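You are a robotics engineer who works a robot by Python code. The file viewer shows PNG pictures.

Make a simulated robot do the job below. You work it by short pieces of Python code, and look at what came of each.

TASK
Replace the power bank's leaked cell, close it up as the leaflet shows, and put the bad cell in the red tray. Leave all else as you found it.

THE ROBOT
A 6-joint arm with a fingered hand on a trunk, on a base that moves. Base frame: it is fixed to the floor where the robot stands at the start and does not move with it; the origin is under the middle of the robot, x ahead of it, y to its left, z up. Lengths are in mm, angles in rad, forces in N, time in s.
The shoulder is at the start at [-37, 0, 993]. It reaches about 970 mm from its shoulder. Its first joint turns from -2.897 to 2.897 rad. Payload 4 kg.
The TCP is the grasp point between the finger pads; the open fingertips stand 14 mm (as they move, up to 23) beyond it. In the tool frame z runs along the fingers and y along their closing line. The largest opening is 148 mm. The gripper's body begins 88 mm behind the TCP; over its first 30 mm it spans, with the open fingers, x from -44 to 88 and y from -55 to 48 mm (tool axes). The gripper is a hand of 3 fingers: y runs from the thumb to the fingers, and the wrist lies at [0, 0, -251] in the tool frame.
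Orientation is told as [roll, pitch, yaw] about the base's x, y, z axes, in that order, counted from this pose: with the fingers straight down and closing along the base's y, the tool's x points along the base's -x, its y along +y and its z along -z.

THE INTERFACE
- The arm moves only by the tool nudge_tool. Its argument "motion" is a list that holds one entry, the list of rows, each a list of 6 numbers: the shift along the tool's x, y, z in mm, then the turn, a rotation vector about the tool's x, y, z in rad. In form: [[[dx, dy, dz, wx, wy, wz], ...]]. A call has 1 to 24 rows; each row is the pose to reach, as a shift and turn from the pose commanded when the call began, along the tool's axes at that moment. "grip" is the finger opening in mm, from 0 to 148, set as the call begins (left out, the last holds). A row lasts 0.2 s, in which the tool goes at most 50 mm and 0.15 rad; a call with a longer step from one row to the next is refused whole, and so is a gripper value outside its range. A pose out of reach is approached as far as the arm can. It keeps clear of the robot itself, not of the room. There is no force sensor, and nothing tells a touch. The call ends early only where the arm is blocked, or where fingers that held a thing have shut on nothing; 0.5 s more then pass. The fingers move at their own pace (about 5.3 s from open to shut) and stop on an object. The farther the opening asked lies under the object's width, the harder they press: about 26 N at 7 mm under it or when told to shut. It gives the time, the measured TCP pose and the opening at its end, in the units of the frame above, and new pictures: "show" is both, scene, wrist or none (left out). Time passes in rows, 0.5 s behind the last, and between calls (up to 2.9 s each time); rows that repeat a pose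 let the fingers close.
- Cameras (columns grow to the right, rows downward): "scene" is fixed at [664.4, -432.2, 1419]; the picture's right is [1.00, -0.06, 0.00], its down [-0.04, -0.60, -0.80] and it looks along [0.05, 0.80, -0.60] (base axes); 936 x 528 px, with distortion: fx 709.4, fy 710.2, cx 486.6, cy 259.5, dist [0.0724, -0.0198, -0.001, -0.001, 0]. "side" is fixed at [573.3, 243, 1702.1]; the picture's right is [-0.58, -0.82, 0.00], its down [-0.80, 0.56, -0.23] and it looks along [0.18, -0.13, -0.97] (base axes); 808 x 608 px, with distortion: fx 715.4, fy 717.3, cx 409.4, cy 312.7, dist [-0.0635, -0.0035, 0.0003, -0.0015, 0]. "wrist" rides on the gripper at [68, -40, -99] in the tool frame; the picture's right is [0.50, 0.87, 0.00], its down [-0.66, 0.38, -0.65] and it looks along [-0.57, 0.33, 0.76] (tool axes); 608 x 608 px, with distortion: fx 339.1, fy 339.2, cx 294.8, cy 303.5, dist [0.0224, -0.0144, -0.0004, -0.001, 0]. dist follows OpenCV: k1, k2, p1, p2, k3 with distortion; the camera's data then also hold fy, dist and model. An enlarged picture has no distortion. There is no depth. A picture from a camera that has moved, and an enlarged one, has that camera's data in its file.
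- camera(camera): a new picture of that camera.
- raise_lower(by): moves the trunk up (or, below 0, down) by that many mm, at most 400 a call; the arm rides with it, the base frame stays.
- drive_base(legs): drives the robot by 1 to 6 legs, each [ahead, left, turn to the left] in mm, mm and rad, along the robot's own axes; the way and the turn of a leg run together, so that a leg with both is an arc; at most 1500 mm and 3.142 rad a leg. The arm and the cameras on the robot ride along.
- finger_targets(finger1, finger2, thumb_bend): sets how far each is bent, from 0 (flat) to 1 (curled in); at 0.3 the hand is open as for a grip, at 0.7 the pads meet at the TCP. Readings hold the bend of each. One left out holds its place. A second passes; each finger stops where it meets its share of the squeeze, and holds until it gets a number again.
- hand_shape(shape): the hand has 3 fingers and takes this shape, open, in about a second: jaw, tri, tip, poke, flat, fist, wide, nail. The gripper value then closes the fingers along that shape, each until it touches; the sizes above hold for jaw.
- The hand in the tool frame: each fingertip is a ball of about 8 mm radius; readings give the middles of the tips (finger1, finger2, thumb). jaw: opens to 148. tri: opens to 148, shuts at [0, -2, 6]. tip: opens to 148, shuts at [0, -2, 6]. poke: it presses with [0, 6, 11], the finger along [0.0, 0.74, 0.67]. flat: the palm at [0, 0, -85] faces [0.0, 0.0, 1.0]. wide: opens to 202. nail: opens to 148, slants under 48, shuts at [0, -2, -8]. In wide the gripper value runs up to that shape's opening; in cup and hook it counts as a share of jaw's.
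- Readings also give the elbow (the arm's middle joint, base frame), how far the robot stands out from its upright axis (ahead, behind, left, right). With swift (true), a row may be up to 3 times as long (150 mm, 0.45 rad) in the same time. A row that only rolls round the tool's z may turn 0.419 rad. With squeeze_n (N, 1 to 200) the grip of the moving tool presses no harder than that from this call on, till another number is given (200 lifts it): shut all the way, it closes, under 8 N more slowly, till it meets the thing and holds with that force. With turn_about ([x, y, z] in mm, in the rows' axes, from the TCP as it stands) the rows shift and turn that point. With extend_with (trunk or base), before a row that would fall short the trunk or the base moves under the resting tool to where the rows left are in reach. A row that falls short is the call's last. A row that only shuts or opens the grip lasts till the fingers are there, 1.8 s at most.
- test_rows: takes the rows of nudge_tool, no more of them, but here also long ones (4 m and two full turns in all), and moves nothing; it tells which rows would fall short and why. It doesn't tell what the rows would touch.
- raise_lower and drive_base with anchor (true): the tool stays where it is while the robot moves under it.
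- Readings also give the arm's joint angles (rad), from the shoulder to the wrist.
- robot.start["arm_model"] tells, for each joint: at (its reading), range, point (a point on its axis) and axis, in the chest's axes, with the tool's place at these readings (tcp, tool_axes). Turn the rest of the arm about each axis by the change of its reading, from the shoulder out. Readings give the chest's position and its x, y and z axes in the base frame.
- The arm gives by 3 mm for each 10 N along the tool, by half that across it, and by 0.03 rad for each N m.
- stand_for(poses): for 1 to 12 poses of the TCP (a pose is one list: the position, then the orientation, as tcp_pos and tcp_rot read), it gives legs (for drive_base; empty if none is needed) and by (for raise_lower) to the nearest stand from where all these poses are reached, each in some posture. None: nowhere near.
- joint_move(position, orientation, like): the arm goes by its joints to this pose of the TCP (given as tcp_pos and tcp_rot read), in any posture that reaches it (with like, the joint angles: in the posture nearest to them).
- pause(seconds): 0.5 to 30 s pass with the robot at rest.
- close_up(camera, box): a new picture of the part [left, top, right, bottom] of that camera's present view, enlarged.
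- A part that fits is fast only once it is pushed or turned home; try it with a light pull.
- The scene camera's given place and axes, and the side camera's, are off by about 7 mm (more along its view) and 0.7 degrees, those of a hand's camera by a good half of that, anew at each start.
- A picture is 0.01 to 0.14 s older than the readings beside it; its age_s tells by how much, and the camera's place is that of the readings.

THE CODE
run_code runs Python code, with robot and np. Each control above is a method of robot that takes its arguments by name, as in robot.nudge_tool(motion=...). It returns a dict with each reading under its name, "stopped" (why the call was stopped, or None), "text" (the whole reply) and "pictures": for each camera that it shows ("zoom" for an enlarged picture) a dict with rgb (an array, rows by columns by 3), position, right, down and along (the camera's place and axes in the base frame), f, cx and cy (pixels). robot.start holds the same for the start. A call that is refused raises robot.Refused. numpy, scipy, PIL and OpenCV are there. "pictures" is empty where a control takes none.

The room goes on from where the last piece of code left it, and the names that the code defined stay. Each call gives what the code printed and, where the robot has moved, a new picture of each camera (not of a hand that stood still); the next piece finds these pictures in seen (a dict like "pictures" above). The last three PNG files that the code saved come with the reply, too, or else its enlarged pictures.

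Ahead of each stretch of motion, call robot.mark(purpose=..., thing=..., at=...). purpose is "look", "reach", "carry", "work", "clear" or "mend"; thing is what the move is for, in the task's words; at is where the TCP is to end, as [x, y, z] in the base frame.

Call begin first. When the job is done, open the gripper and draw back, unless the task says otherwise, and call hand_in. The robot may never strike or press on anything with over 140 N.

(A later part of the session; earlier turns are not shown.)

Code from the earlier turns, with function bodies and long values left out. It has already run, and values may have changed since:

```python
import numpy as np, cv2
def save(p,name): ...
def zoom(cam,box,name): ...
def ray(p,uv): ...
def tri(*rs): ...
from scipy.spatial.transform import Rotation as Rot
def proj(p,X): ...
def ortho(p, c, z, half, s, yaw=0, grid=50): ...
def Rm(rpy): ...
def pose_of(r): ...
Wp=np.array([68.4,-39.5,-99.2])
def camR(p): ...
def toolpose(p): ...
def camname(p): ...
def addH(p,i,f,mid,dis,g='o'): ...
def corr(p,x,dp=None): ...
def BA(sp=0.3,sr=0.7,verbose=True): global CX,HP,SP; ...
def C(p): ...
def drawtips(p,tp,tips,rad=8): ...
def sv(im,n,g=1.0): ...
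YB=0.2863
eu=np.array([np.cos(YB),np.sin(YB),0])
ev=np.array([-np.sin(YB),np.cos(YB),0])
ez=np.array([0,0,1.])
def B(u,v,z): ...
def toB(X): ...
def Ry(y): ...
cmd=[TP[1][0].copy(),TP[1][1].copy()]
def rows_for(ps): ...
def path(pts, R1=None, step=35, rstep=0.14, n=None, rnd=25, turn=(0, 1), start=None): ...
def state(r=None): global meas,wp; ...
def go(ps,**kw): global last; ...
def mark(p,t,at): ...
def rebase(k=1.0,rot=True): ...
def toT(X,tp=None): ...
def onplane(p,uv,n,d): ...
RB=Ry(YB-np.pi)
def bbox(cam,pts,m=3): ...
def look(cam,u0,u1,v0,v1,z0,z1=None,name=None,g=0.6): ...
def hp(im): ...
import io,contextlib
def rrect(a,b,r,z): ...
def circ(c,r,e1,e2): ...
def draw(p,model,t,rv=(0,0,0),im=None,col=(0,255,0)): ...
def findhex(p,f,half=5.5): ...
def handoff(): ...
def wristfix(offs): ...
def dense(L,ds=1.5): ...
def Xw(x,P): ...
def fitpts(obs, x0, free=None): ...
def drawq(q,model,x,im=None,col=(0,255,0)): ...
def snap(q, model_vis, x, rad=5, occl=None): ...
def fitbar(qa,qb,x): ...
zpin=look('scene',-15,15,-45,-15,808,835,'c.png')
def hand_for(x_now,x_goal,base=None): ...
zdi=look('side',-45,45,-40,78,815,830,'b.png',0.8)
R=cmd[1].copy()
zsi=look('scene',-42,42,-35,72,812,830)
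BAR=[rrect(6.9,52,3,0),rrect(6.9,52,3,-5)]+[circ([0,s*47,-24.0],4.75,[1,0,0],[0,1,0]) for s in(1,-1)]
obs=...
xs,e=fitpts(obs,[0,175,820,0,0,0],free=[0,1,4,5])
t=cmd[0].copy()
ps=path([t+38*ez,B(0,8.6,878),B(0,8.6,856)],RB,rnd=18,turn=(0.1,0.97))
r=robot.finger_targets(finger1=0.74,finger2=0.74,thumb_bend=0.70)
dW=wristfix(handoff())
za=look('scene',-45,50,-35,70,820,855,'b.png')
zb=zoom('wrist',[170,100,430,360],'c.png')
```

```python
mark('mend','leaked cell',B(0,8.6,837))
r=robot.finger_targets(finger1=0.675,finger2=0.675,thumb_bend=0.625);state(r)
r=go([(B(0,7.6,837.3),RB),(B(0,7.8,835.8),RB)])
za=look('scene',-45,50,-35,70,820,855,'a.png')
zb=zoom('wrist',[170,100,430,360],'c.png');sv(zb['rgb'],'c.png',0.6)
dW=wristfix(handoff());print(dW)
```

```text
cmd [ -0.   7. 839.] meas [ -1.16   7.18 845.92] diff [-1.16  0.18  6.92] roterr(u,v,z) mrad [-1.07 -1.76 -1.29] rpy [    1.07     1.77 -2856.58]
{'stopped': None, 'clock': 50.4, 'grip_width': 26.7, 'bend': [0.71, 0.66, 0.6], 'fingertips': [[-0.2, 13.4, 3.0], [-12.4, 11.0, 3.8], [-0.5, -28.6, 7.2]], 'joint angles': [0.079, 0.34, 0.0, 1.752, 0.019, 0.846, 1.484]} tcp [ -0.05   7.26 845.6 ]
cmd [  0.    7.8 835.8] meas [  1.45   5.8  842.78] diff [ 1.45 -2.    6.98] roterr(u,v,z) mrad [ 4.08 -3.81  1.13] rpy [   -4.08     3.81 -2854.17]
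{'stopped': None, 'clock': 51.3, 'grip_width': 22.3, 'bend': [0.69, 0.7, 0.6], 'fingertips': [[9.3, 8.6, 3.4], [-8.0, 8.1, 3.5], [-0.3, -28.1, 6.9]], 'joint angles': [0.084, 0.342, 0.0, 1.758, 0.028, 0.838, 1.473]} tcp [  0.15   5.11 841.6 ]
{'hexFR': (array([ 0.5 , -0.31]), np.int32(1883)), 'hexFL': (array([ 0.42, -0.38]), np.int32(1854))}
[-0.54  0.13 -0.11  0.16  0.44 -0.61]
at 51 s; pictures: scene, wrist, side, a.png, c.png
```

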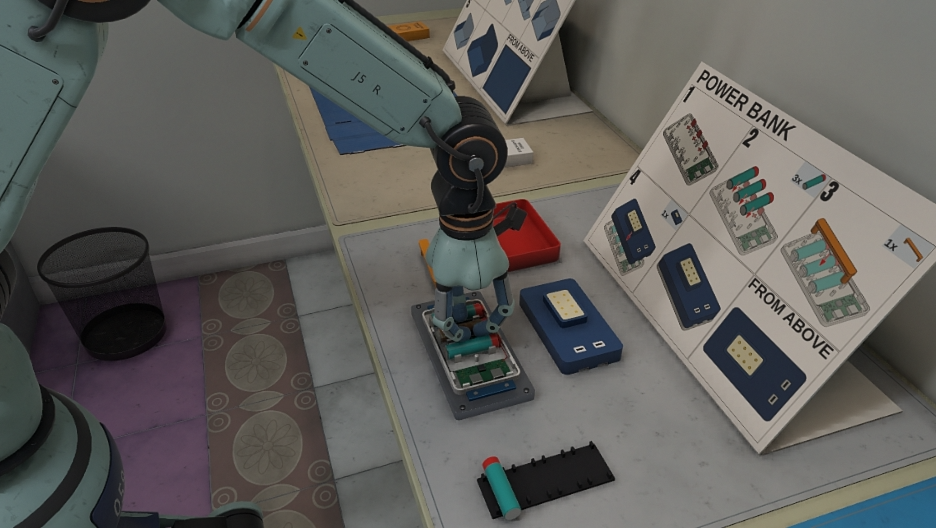

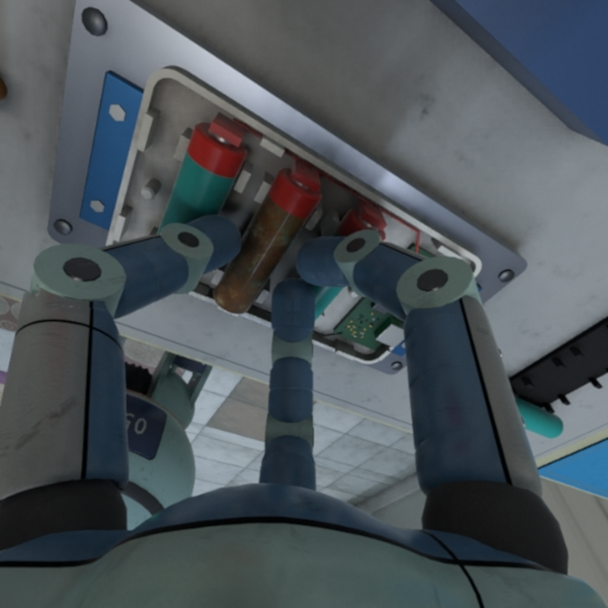

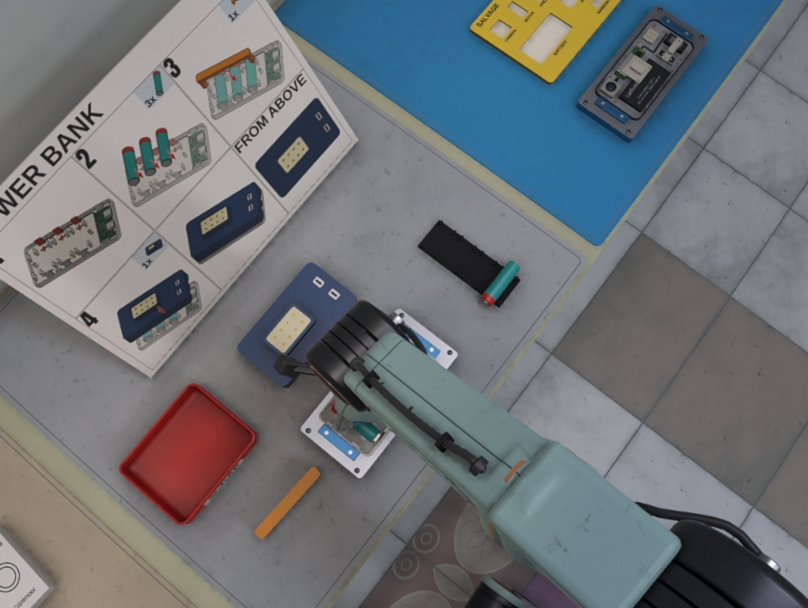

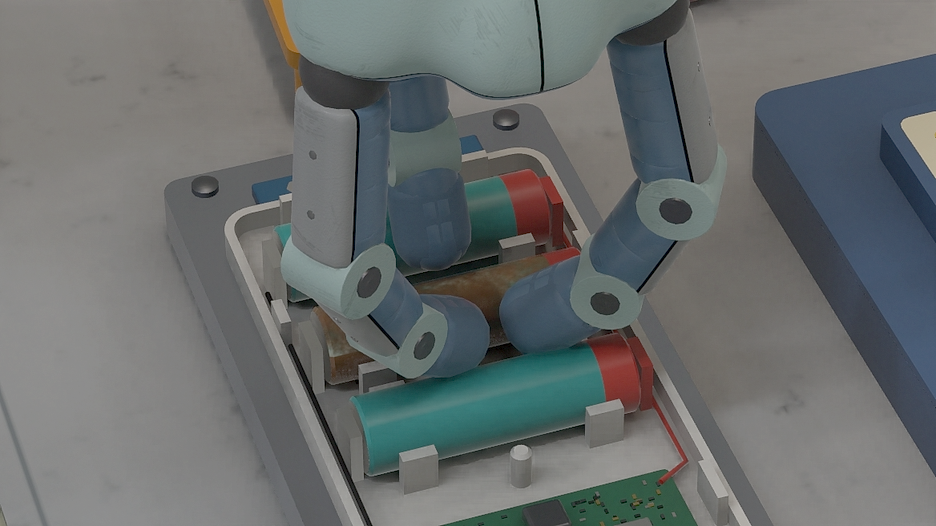

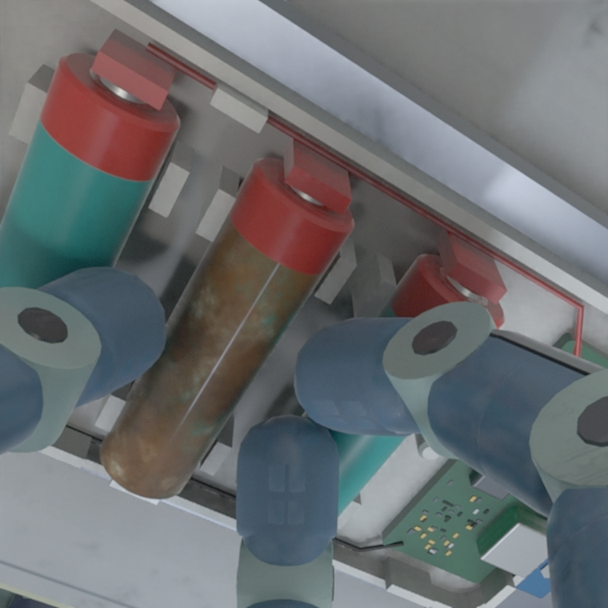

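```python
mark('mend','leaked cell',B(0,9,838))
r=go([(B(0,7.8,842),RB),(B(0,8,848),RB)])
za=look('scene',-45,50,-35,70,820,855,'a.png')
dW=wristfix(handoff());print(dW)
```

```text
cmd [ -0.   8. 848.] meas [ -0.73   6.7  849.79] diff [-0.73 -1.3   1.79] roterr(u,v,z) mrad [-2.9  -0.37 -0.91] rpy [    2.9      0.37 -2856.2 ]
{'stopped': None, 'clock': 52.2, 'grip_width': 27.4, 'bend': [0.67, 0.68, 0.6], 'fingertips': [[12.4, 8.8, 3.6], [-9.6, 8.5, 4.6], [0.2, -32.4, 9.2]], 'joint angles': [0.079, 0.33, 0.0, 1.754, 0.016, 0.859, 1.485]} tcp [  0.19   6.67 850.5 ]
{'hexFR': (array([-0.6,  0.3]), np.int32(1883)), 'hexFL': (array([-0.56,  0.25]), np.int32(1855)), 'hexL': (array([-0.99,  0.53]), np.int32(1445))}
[ 0.73 -0.06  0.22  0.44 -0.44  1.7 ]
at 52 s; pictures: scene, wrist, side, a.png
```

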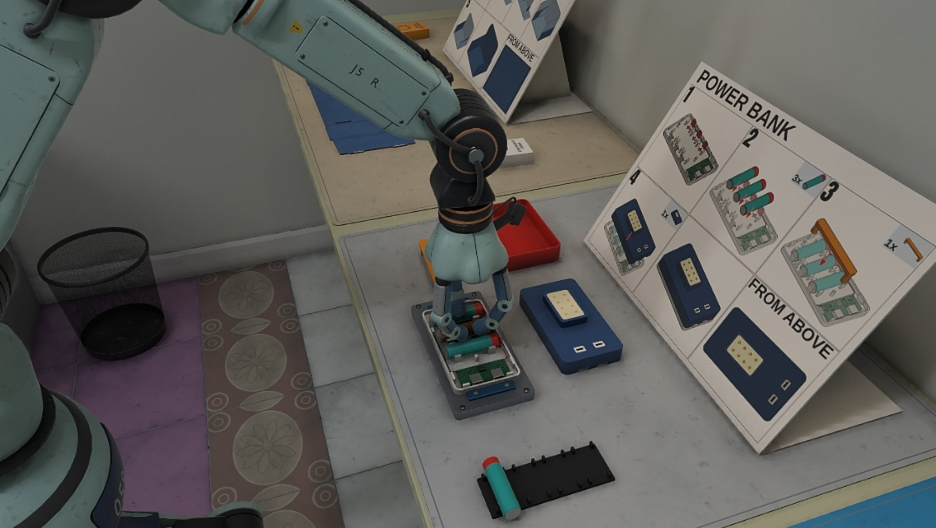

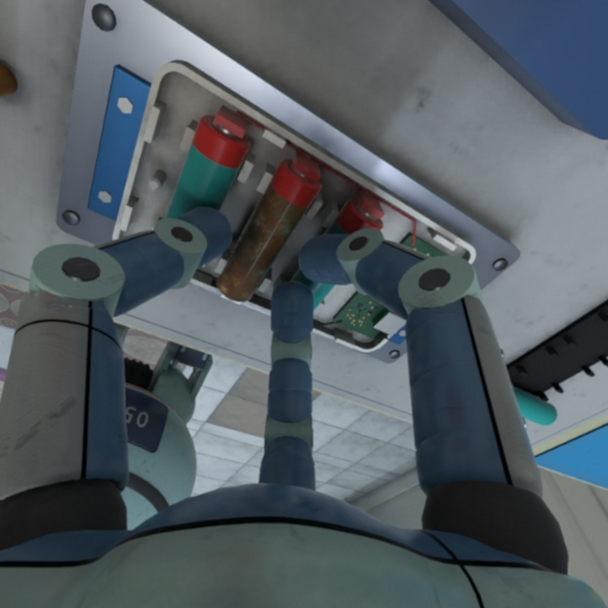

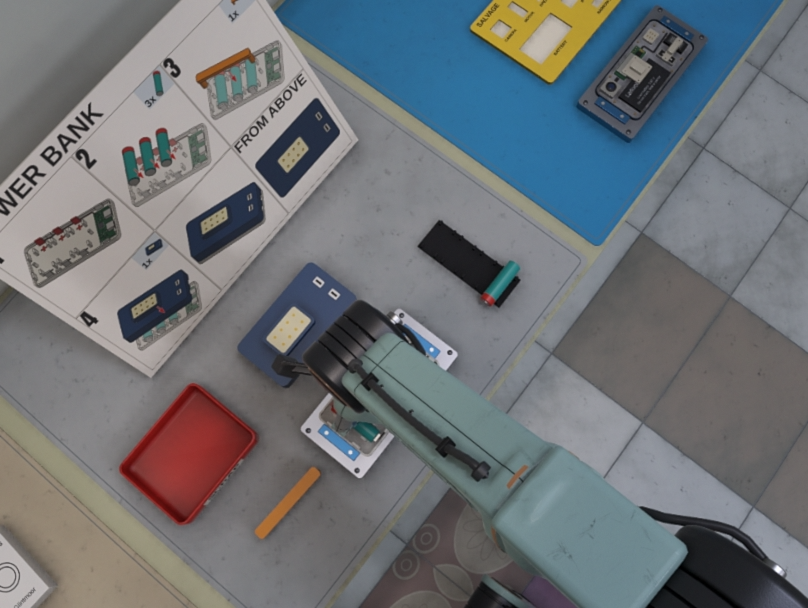

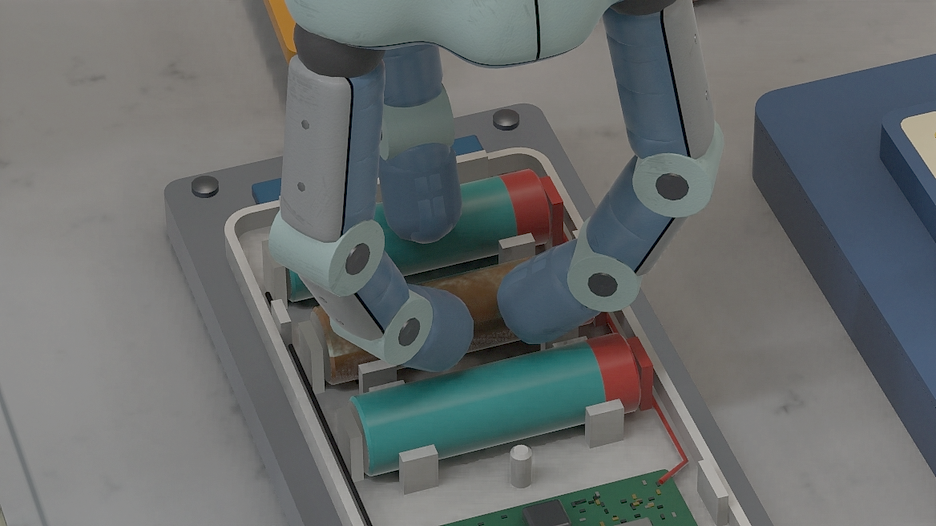

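```python
r=go([(B(0,9,852),RB),(B(0,9.8,854),RB),(B(0,9.8,854),RB)],grip=25)
r=robot.finger_targets(finger1=0.66,finger2=0.66,thumb_bend=0.634);state(r)
dW=wristfix(handoff());print(dW)
za=look('scene',-45,50,-35,70,820,855,'a.png')
zb=zoom('wrist',[170,100,430,360],'c.png');sv(zb['rgb'],'c.png',0.6)
```

```text
cmd [ -0.    9.8 854. ] meas [ -1.05  10.48 854.56] diff [-1.05  0.68  0.56] roterr(u,v,z) mrad [-0.91  1.78 -1.05] rpy [    0.91    -1.78 -2856.35]
{'stopped': None, 'clock': 53.0, 'grip_width': 24.8, 'bend': [0.63, 0.63, 0.63], 'fingertips': [[18.6, 10.8, 5.4], [-17.0, 10.4, 5.8], [0.2, -18.4, 4.5]], 'joint angles': [0.073, 0.323, 0.0, 1.751, 0.016, 0.869, 1.491]} tcp [ -1.03   9.95 853.8 ]
cmd [ -0.    9.8 854. ] meas [ -1.13  10.33 854.56] diff [-1.13  0.53  0.56] roterr(u,v,z) mrad [-0.71  2.   -1.26] rpy [    0.71    -2.   -2856.55]
{'stopped': None, 'clock': 53.9, 'grip_width': 16.9, 'bend': [0.66, 0.66, 0.63], 'fingertips': [[13.8, 8.5, 5.8], [-13.1, 7.9, 5.6], [0.1, -21.5, 6.1]], 'joint angles': [0.073, 0.323, 0.0, 1.751, 0.016, 0.869, 1.491]} tcp [ -0.97   9.82 853.8 ]
{'hexFR': (array([-1.08,  0.47]), np.int32(1885)), 'hexFL': (array([-1.28,  0.45]), np.int32(1877))}
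[ 0.74 -0.06 -0.49 -0.12 -1.28 -0.21]
at 54 s; pictures: scene, wrist, side, a.png, c.png
```

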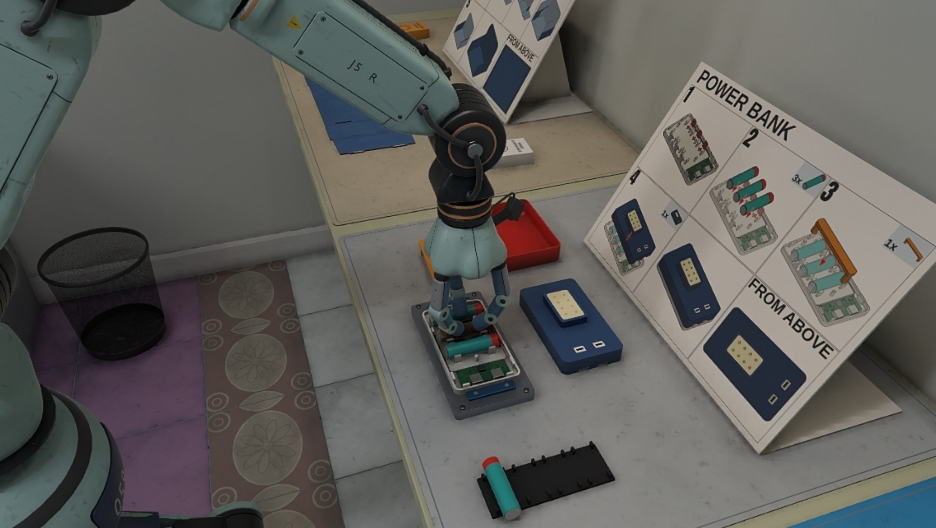

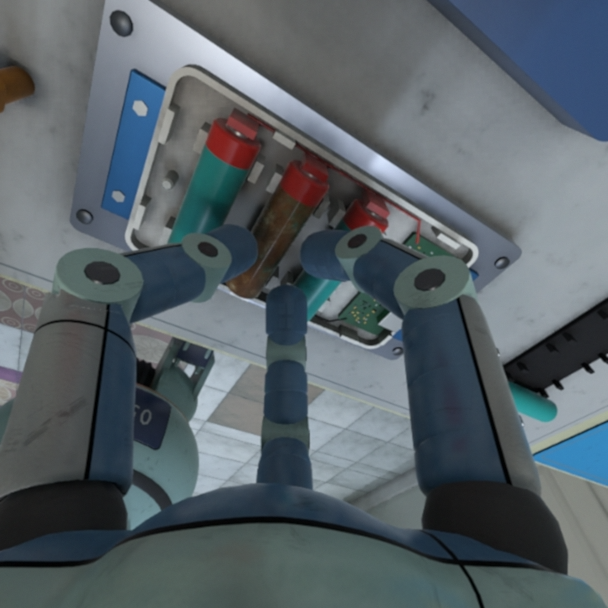

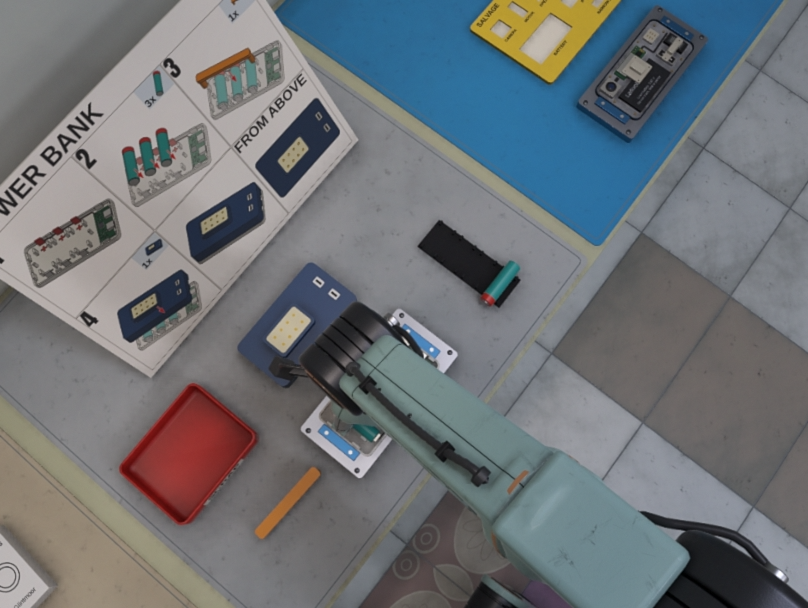

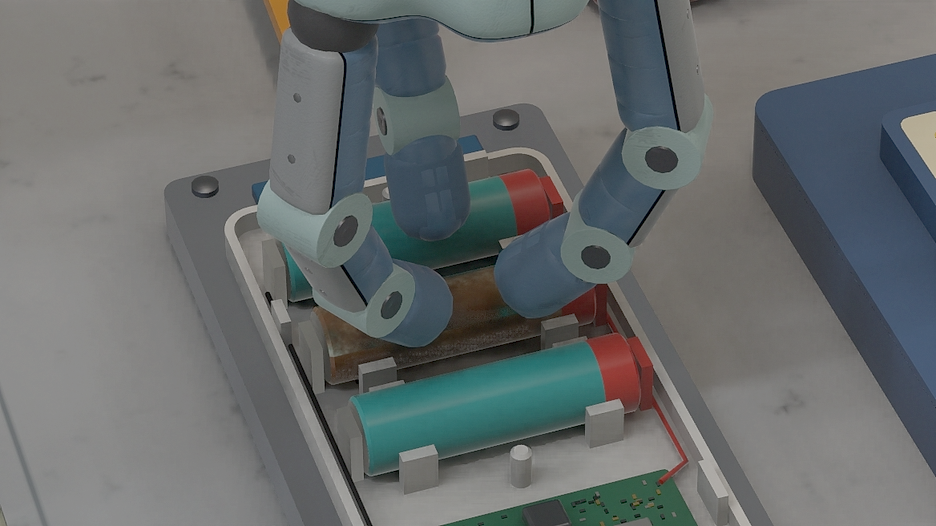

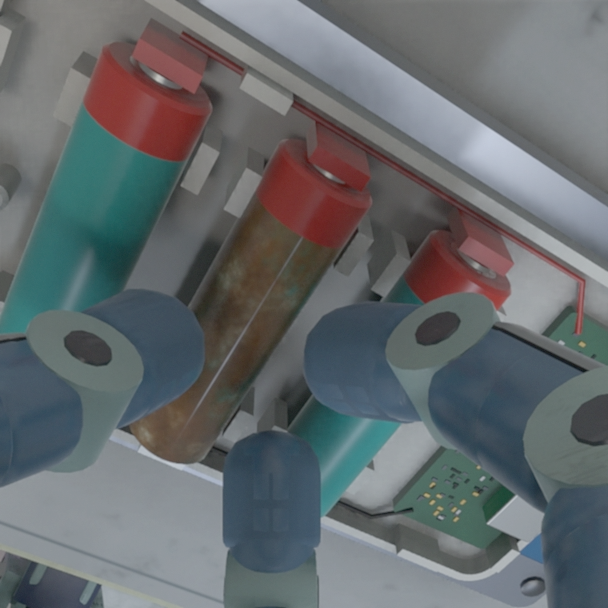

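```python
mark('reach','leaked cell',B(0,10.3,839))
r=go([(B(0,9.8,849),RB),(B(0,9.8,843),RB),(B(0,9.8,839.8),RB),(B(0,9.8,838.5),RB)],squeeze_n=12)
r=go([(B(0,9.8,838.5),RB)],grip=0)
dW=wristfix(handoff());print(dW)
za=look('scene',-45,50,-35,70,820,855,'a.png')
zb=zoom('wrist',[170,100,430,360],'c.png');sv(zb['rgb'],'c.png',0.6)
```

```text
cmd [ -0.    9.8 838.5] meas [ -0.82   9.78 839.41] diff [-0.82 -0.02  0.91] roterr(u,v,z) mrad [-1.99  1.9  -1.01] rpy [    1.99    -1.89 -2856.3 ]
{'stopped': None, 'clock': 55.2, 'grip_width': 16.9, 'bend': [0.66, 0.66, 0.63], 'fingertips': [[12.7, 7.7, 5.8], [-13.1, 7.9, 5.6], [0.1, -21.5, 6.1]], 'joint angles': [0.073, 0.346, 0.0, 1.761, 0.017, 0.836, 1.491]} tcp [ -0.1  10.3 839.4]
cmd [ -0.    9.8 838.5] meas [ -0.84   9.61 839.14] diff [-0.84 -0.19  0.64] roterr(u,v,z) mrad [-2.45  2.07 -0.56] rpy [    2.45    -2.07 -2855.85]
{'stopped': None, 'clock': 56.8, 'grip_width': 12.2, 'bend': [0.7, 0.7, 0.64], 'fingertips': [[6.0, 6.1, 5.2], [-6.1, 5.8, 6.2], [0.4, -19.7, 6.8]], 'joint angles': [0.073, 0.347, 0.0, 1.761, 0.016, 0.834, 1.491]} tcp [ -0.15  10.1  839.1 ]
{'hexFR': (array([-0.93, -0.39]), np.int32(1881)), 'hexFL': (array([-1.01, -0.42]), np.int32(1859)), 'hexR': (array([-1.04, -0.96]), np.int32(1878))}
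[ 0.58  0.56 -0.28  1.11 -0.44  0.14]
at 57 s; pictures: scene, wrist, side, a.png, c.png
```

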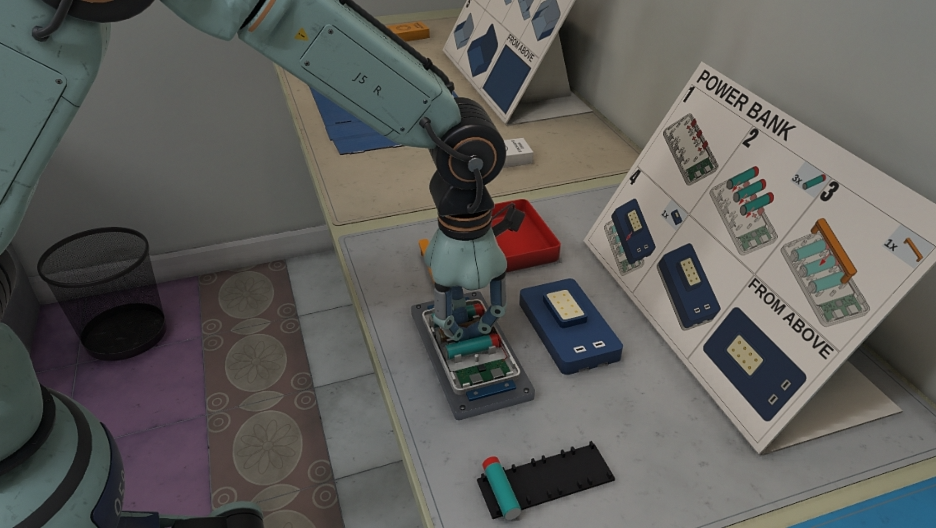

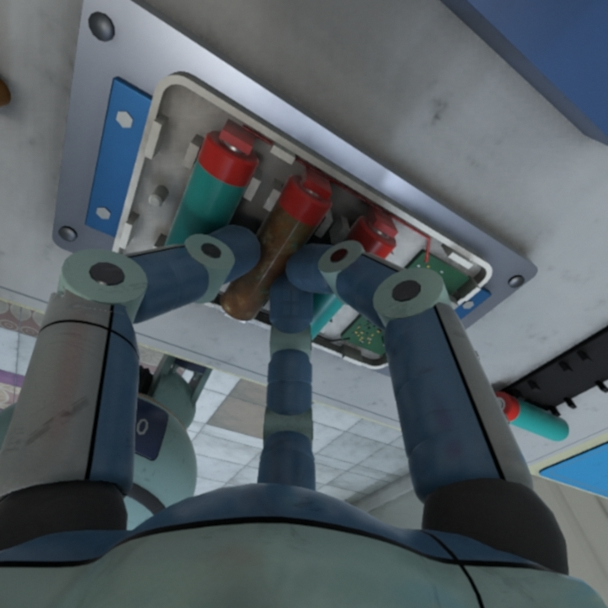

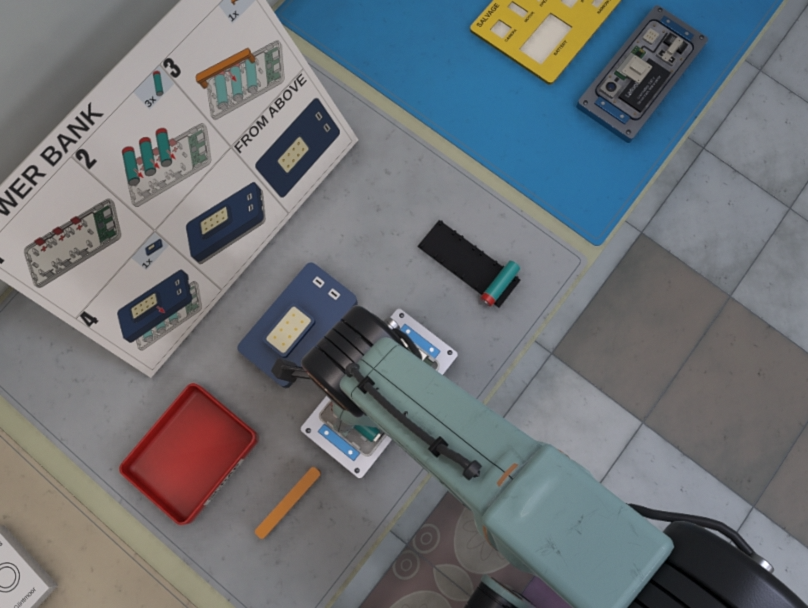

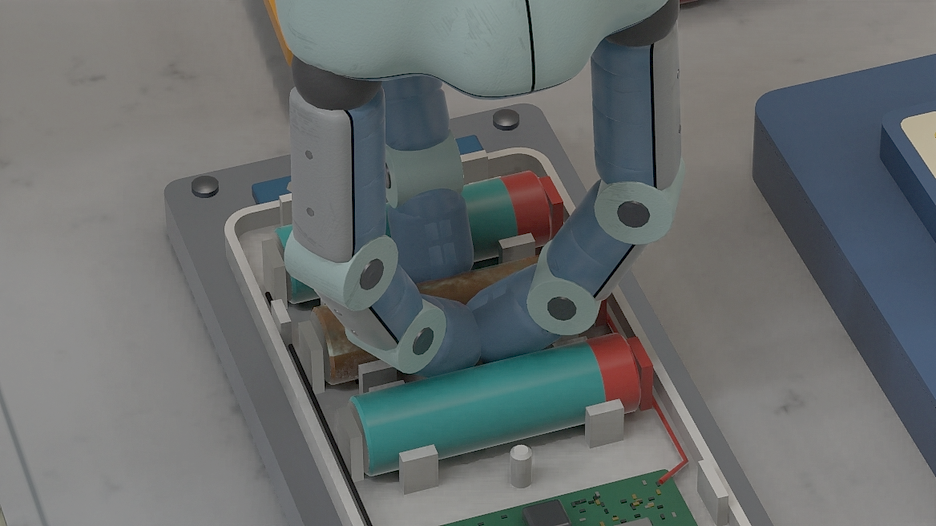

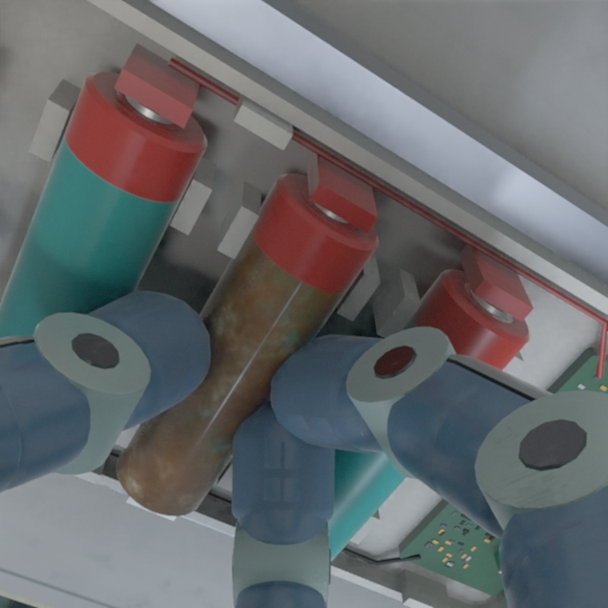

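```python
cell_grip=dict(meas=(meas[0].copy(),meas[1].copy()),wp=wp,zb=zb,za=za,cmd=(cmd[0].copy(),cmd[1].copy()),dW=dW)
mark('work','leaked cell',B(0,9.8,848.5))
r=go([(B(0,9.8,838.5+d),RB) for d in(2,4.5,7,10)])
za=look('scene',-45,50,-35,70,820,855,'a.png')
zb=zoom('wrist',[170,100,430,360],'c.png');sv(zb['rgb'],'c.png',0.6)
```

```text
clock: 58.4
tcp_pos: [686.3, 227.2, 849.2]
tcp_rot: [0.003, -0.001, -2.855]
grip_width: 0.0
shape: jaw
bend: [0.7, 0.7, 0.69]
fingertips: [[6.9, 3.6, 7.4], [-6.1, 3.8, 6.2], [-0.3, -10.6, 6.6]]
joint angles: [0.073, 0.332, 0.0, 1.752, 0.016, 0.86, 1.492]
elbow: [407.5, 169.6, 1296.3]
joints allow a turn about the tool's z of: [1.396, -4.363]
trunk travel left (down, up): [-142.0, 175.0]
robot x, y, heading: [227.3, 132.8, 0.285]
stands out: [565.0, 316.0, 355.0, 260.0]
chest position: [162.4, 108.0, 998.3]
chest axes: [[0.9394, 0.2792, -0.1987], [-0.2849, 0.9586, 0.0001], [0.1905, 0.0565, 0.9801]]
stopped in row 4: the held thing left the tool; the commanded pose is now the measured one
cmd [ -0.    9.8 848.5] meas [  0.91  10.02 850.25] diff [0.91 0.22 1.75] roterr(u,v,z) mrad [-2.07  0.99 -1.05] rpy [    2.07    -0.99 -2856.35]
{'stopped': 'stopped in row 4: the held thing left the tool; the commanded pose is now the measured one', 'clock': 58.4, 'grip_width': 0.0, 'bend': [0.7, 0.7, 0.69], 'fingertips': [[6.9, 3.6, 7.4], [-6.1, 3.8, 6.2], [-0.3, -10.6, 6.6]], 'joint angles': [0.073, 0.332, 0.0, 1.752, 0.016, 0.86, 1.492]} tcp [ -1.45   9.96 849.2 ]
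at 58 s; pictures: scene, wrist, side, a.png, c.png
```

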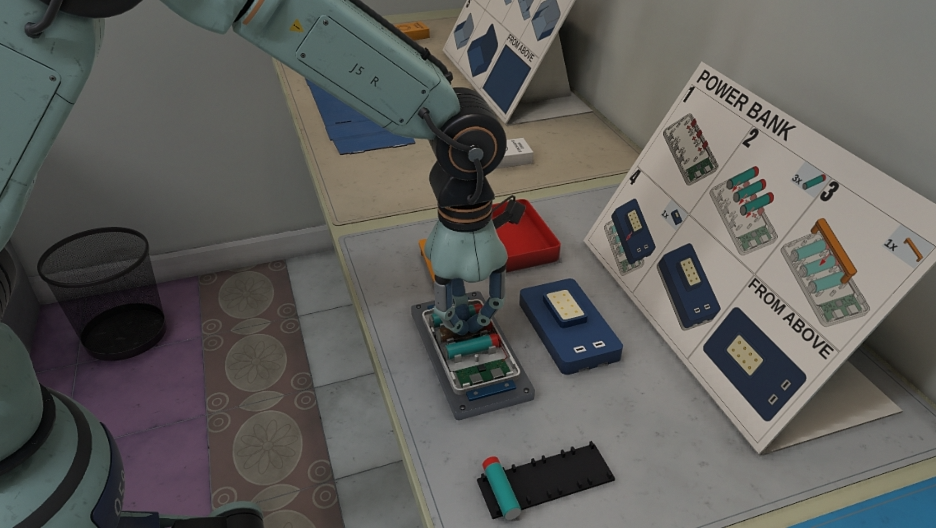

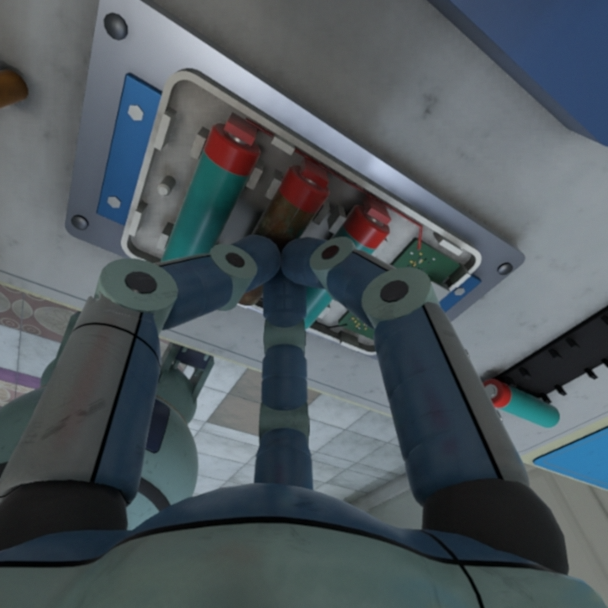

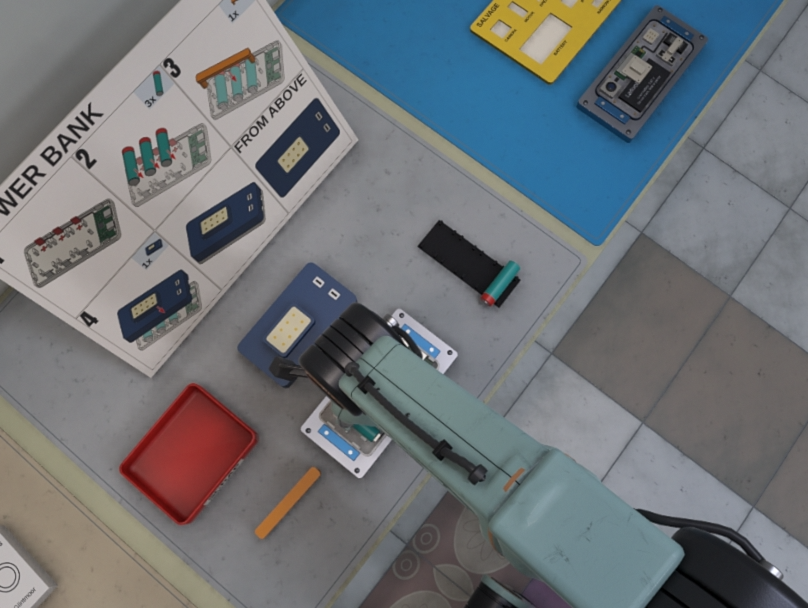

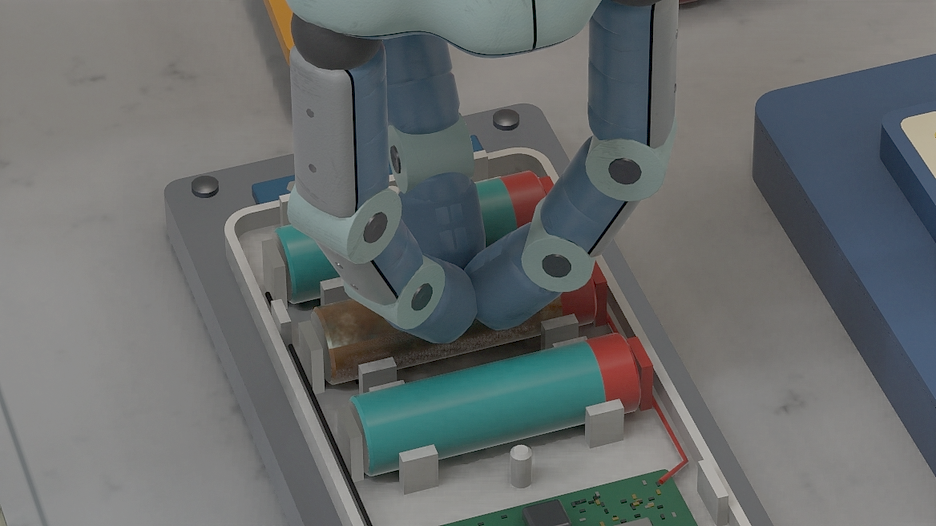

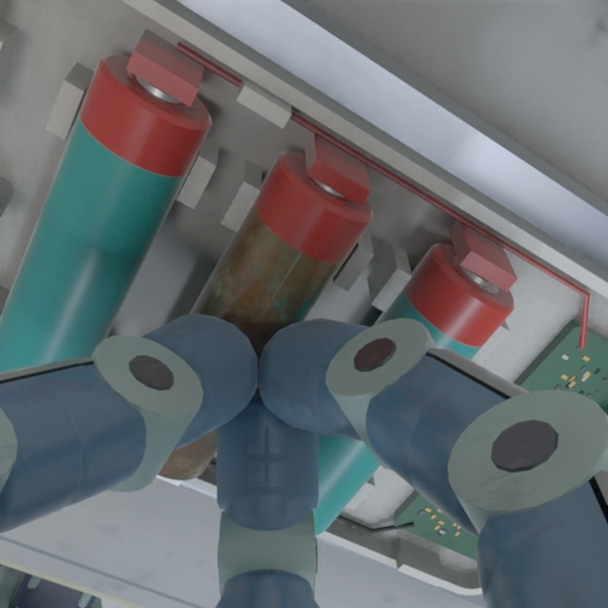

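```python
def unwrap(q,v0,z0=819.4,rad=9,a0=-120,a1=120,s=8):
    U,A=np.meshgrid(np.arange(-36,36,1/s),np.radians(np.arange(a1,a0,-np.degrees(1/s/rad))))
    X=B(0,v0,z0)+U[...,None]*eu+rad*np.sin(A)[...,None]*ev+rad*np.cos(A)[...,None]*ez
    uv=proj(q,X).astype(np.float32);return cv2.remap(q['rgb'],uv[...,0],uv[...,1],cv2.INTER_CUBIC)
dW=wristfix(handoff());print(dW)
zs_now=look('scene',-42,42,-35,72,812,830)
a=np.vstack([unwrap(C(zsi),17,a0=-130,a1=40),unwrap(C(cell_grip['za']),17,a0=-130,a1=40),unwrap(C(zs_now),17,a0=-130,a1=40)])
b=np.vstack([unwrap(C(zdi),17,a0=-85,a1=85),unwrap(corr(cell_grip['zb'],CX,cell_grip['dW']),17,a0=-85,a1=85),unwrap(corr(zb,CX,dW),17,a0=-85,a1=85)])
sv(np.hstack([a,b]),'a.png',0.6)
z=look('scene',-25,25,0,30,825,850,'b.png')
z=zoom('wrist',[215,200,345,330],'c.png');sv(z['rgb'],'c.png',0.55)
```

```text
{'hexFR': (array([0.35, 0.09]), np.int32(1902)), 'hexFL': (array([0.15, 0.06]), np.int32(1876)), 'hexR': (array([ 0.19, -0.92]), np.int32(1870))}
[-0.5  -0.17 -0.71  0.8   0.6   0.33]
at 58 s; pictures: a.png, b.png, c.png
```

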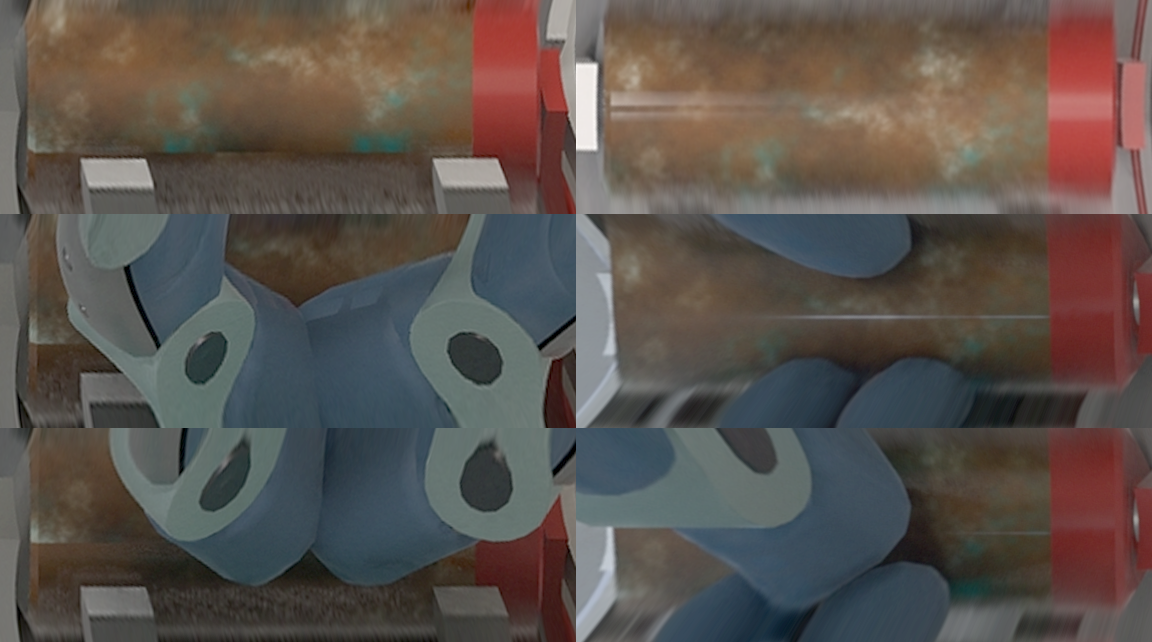

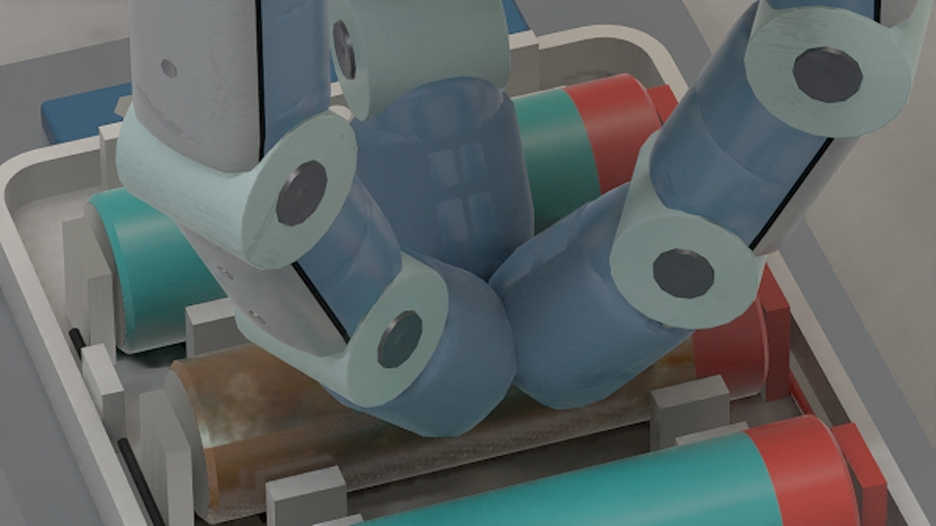

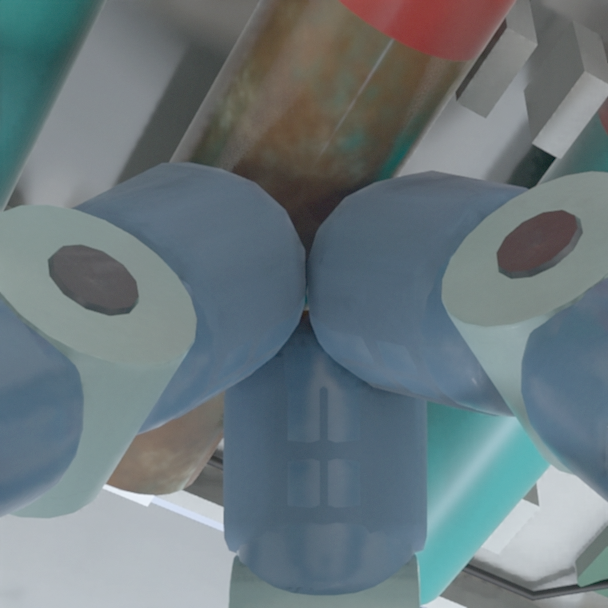

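```python
cmd[0]=B(0.3,9.7,849.1)
def truepose(pr=True):
    global dW
    with contextlib.redirect_stdout(io.StringIO()): o=handoff()
    dW=wristfix(o);t,R=meas;c0=t+R@Wp;R=Rot.from_rotvec(dW[3:]/1000).as_matrix()@R;t=c0+dW[:3]-R@Wp
    if pr:print('true',toB(t),'true-cmd',toB(t)-toB(cmd[0]),len(o))
    return t,R
truepose()
mark('mend','leaked cell',B(0,12,837.5))
r=go([(B(0.1,10.4,849.1),RB),(B(0,11.1,848.8),RB),(B(0,11.7,848),RB),(B(0,11.7,845.5),RB),(B(0,11.7,842),RB),(B(0,11.7,838.5),RB),(B(0,11.7,836),RB)],grip=22,squeeze_n=5)
truepose()
za=look('scene',-45,50,-35,70,820,855,'a.png')
zb=zoom('wrist',[170,100,430,360],'c.png');sv(zb['rgb'],'c.png',0.6)
```

```text
true [  0.36  10.08 849.53] true-cmd [0.06 0.38 0.43] 3
cmd [  0.   11.7 836. ] meas [  1.06  12.46 839.77] diff [1.06 0.76 3.77] roterr(u,v,z) mrad [-2.38 -1.87  2.03] rpy [    2.38     1.87 -2853.26]
{'stopped': None, 'clock': 60.7, 'grip_width': 22.5, 'bend': [0.66, 0.65, 0.64], 'fingertips': [[14.4, 8.8, 4.7], [-14.8, 9.2, 5.1], [-0.1, -18.8, 5.9]], 'joint angles': [0.07, 0.347, 0.0, 1.759, 0.014, 0.833, 1.496]} tcp [  0.5   12.31 838.  ]
true [  0.92  11.94 839.45] true-cmd [0.92 0.24 3.45] 2
at 61 s; pictures: scene, wrist, side, a.png, c.png
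```

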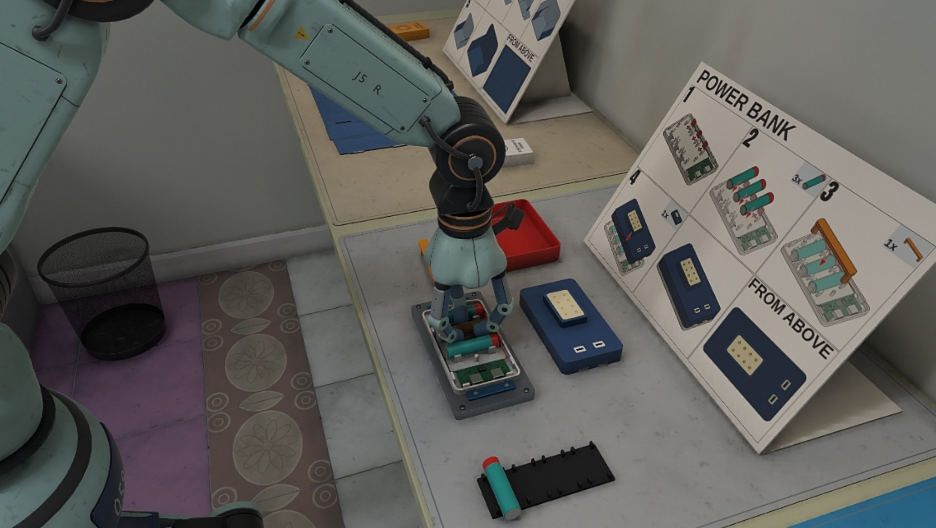

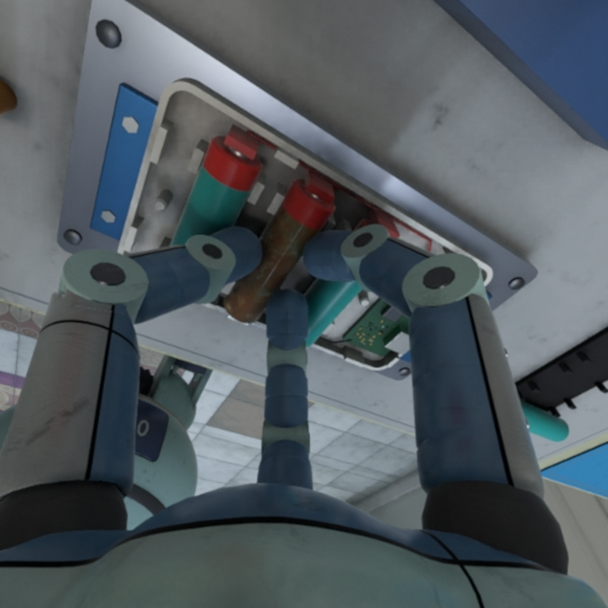

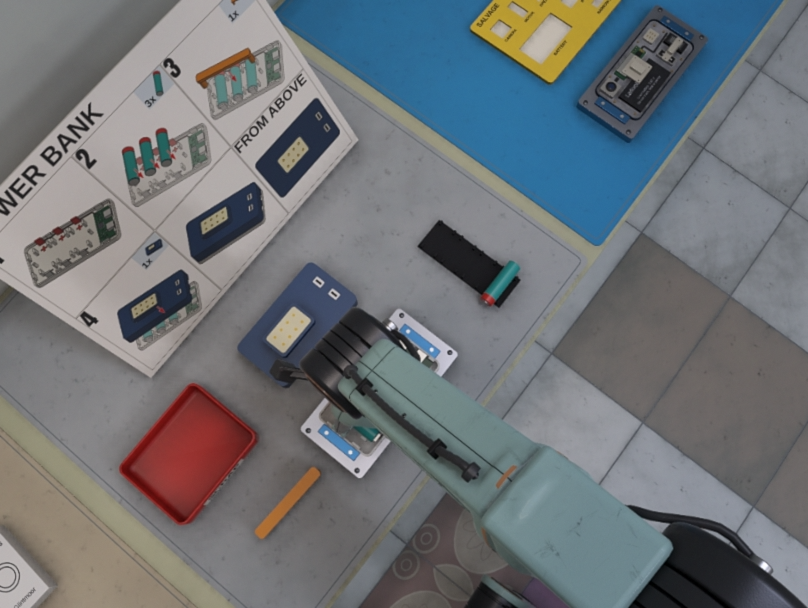

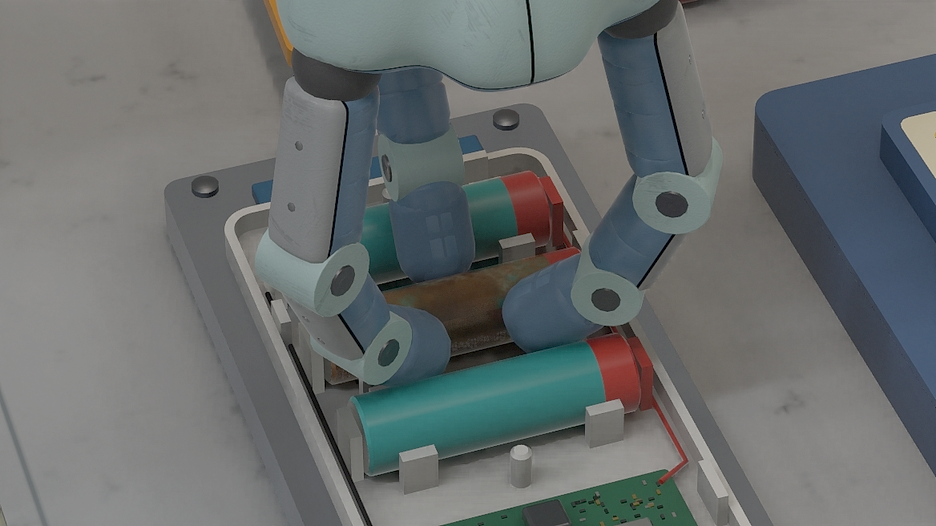

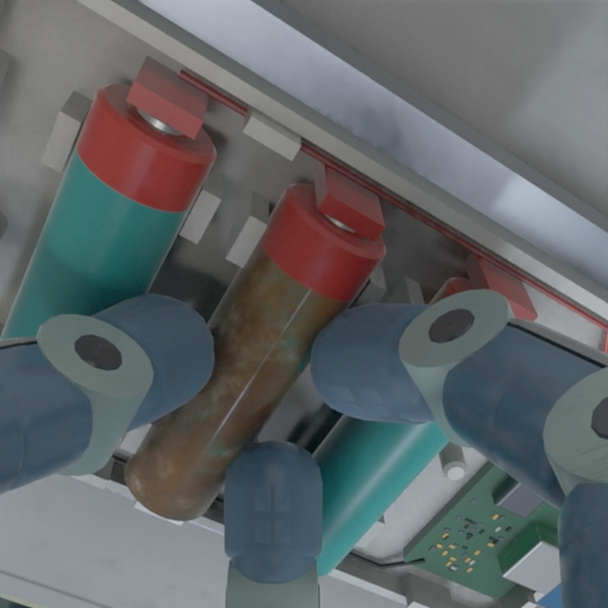

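```python
r=go([(B(0,11.3,836),RB),(B(0,10.8,836),RB),(B(0,10.3,836),RB),(B(0,9.8,836),RB),(B(0,9.5,836),RB)]+[(B(0,9.5,836),RB)]*3,grip=0)
truepose()
za=look('scene',-45,50,-35,70,820,855,'a.png')
zb=zoom('wrist',[170,100,430,360],'c.png');sv(zb['rgb'],'c.png',0.6)
```

```text
cmd [  0.    9.5 836. ] meas [  0.05  11.56 838.34] diff [0.05 2.06 2.34] roterr(u,v,z) mrad [ 0.1  -0.89 -0.56] rpy [   -0.1      0.89 -2855.85]
{'stopped': None, 'clock': 62.5, 'grip_width': 23.4, 'bend': [0.67, 0.67, 0.63], 'fingertips': [[13.2, 8.7, 4.2], [-12.0, 9.2, 3.9], [0.0, -18.4, 5.7]], 'joint angles': [0.072, 0.349, 0.0, 1.761, 0.017, 0.833, 1.491]} tcp [ -1.34  11.39 836.9 ]
true [  3.02  10.31 840.87] true-cmd [3.02 0.81 4.87] 3
at 63 s; pictures: scene, wrist, side, a.png, c.png
```

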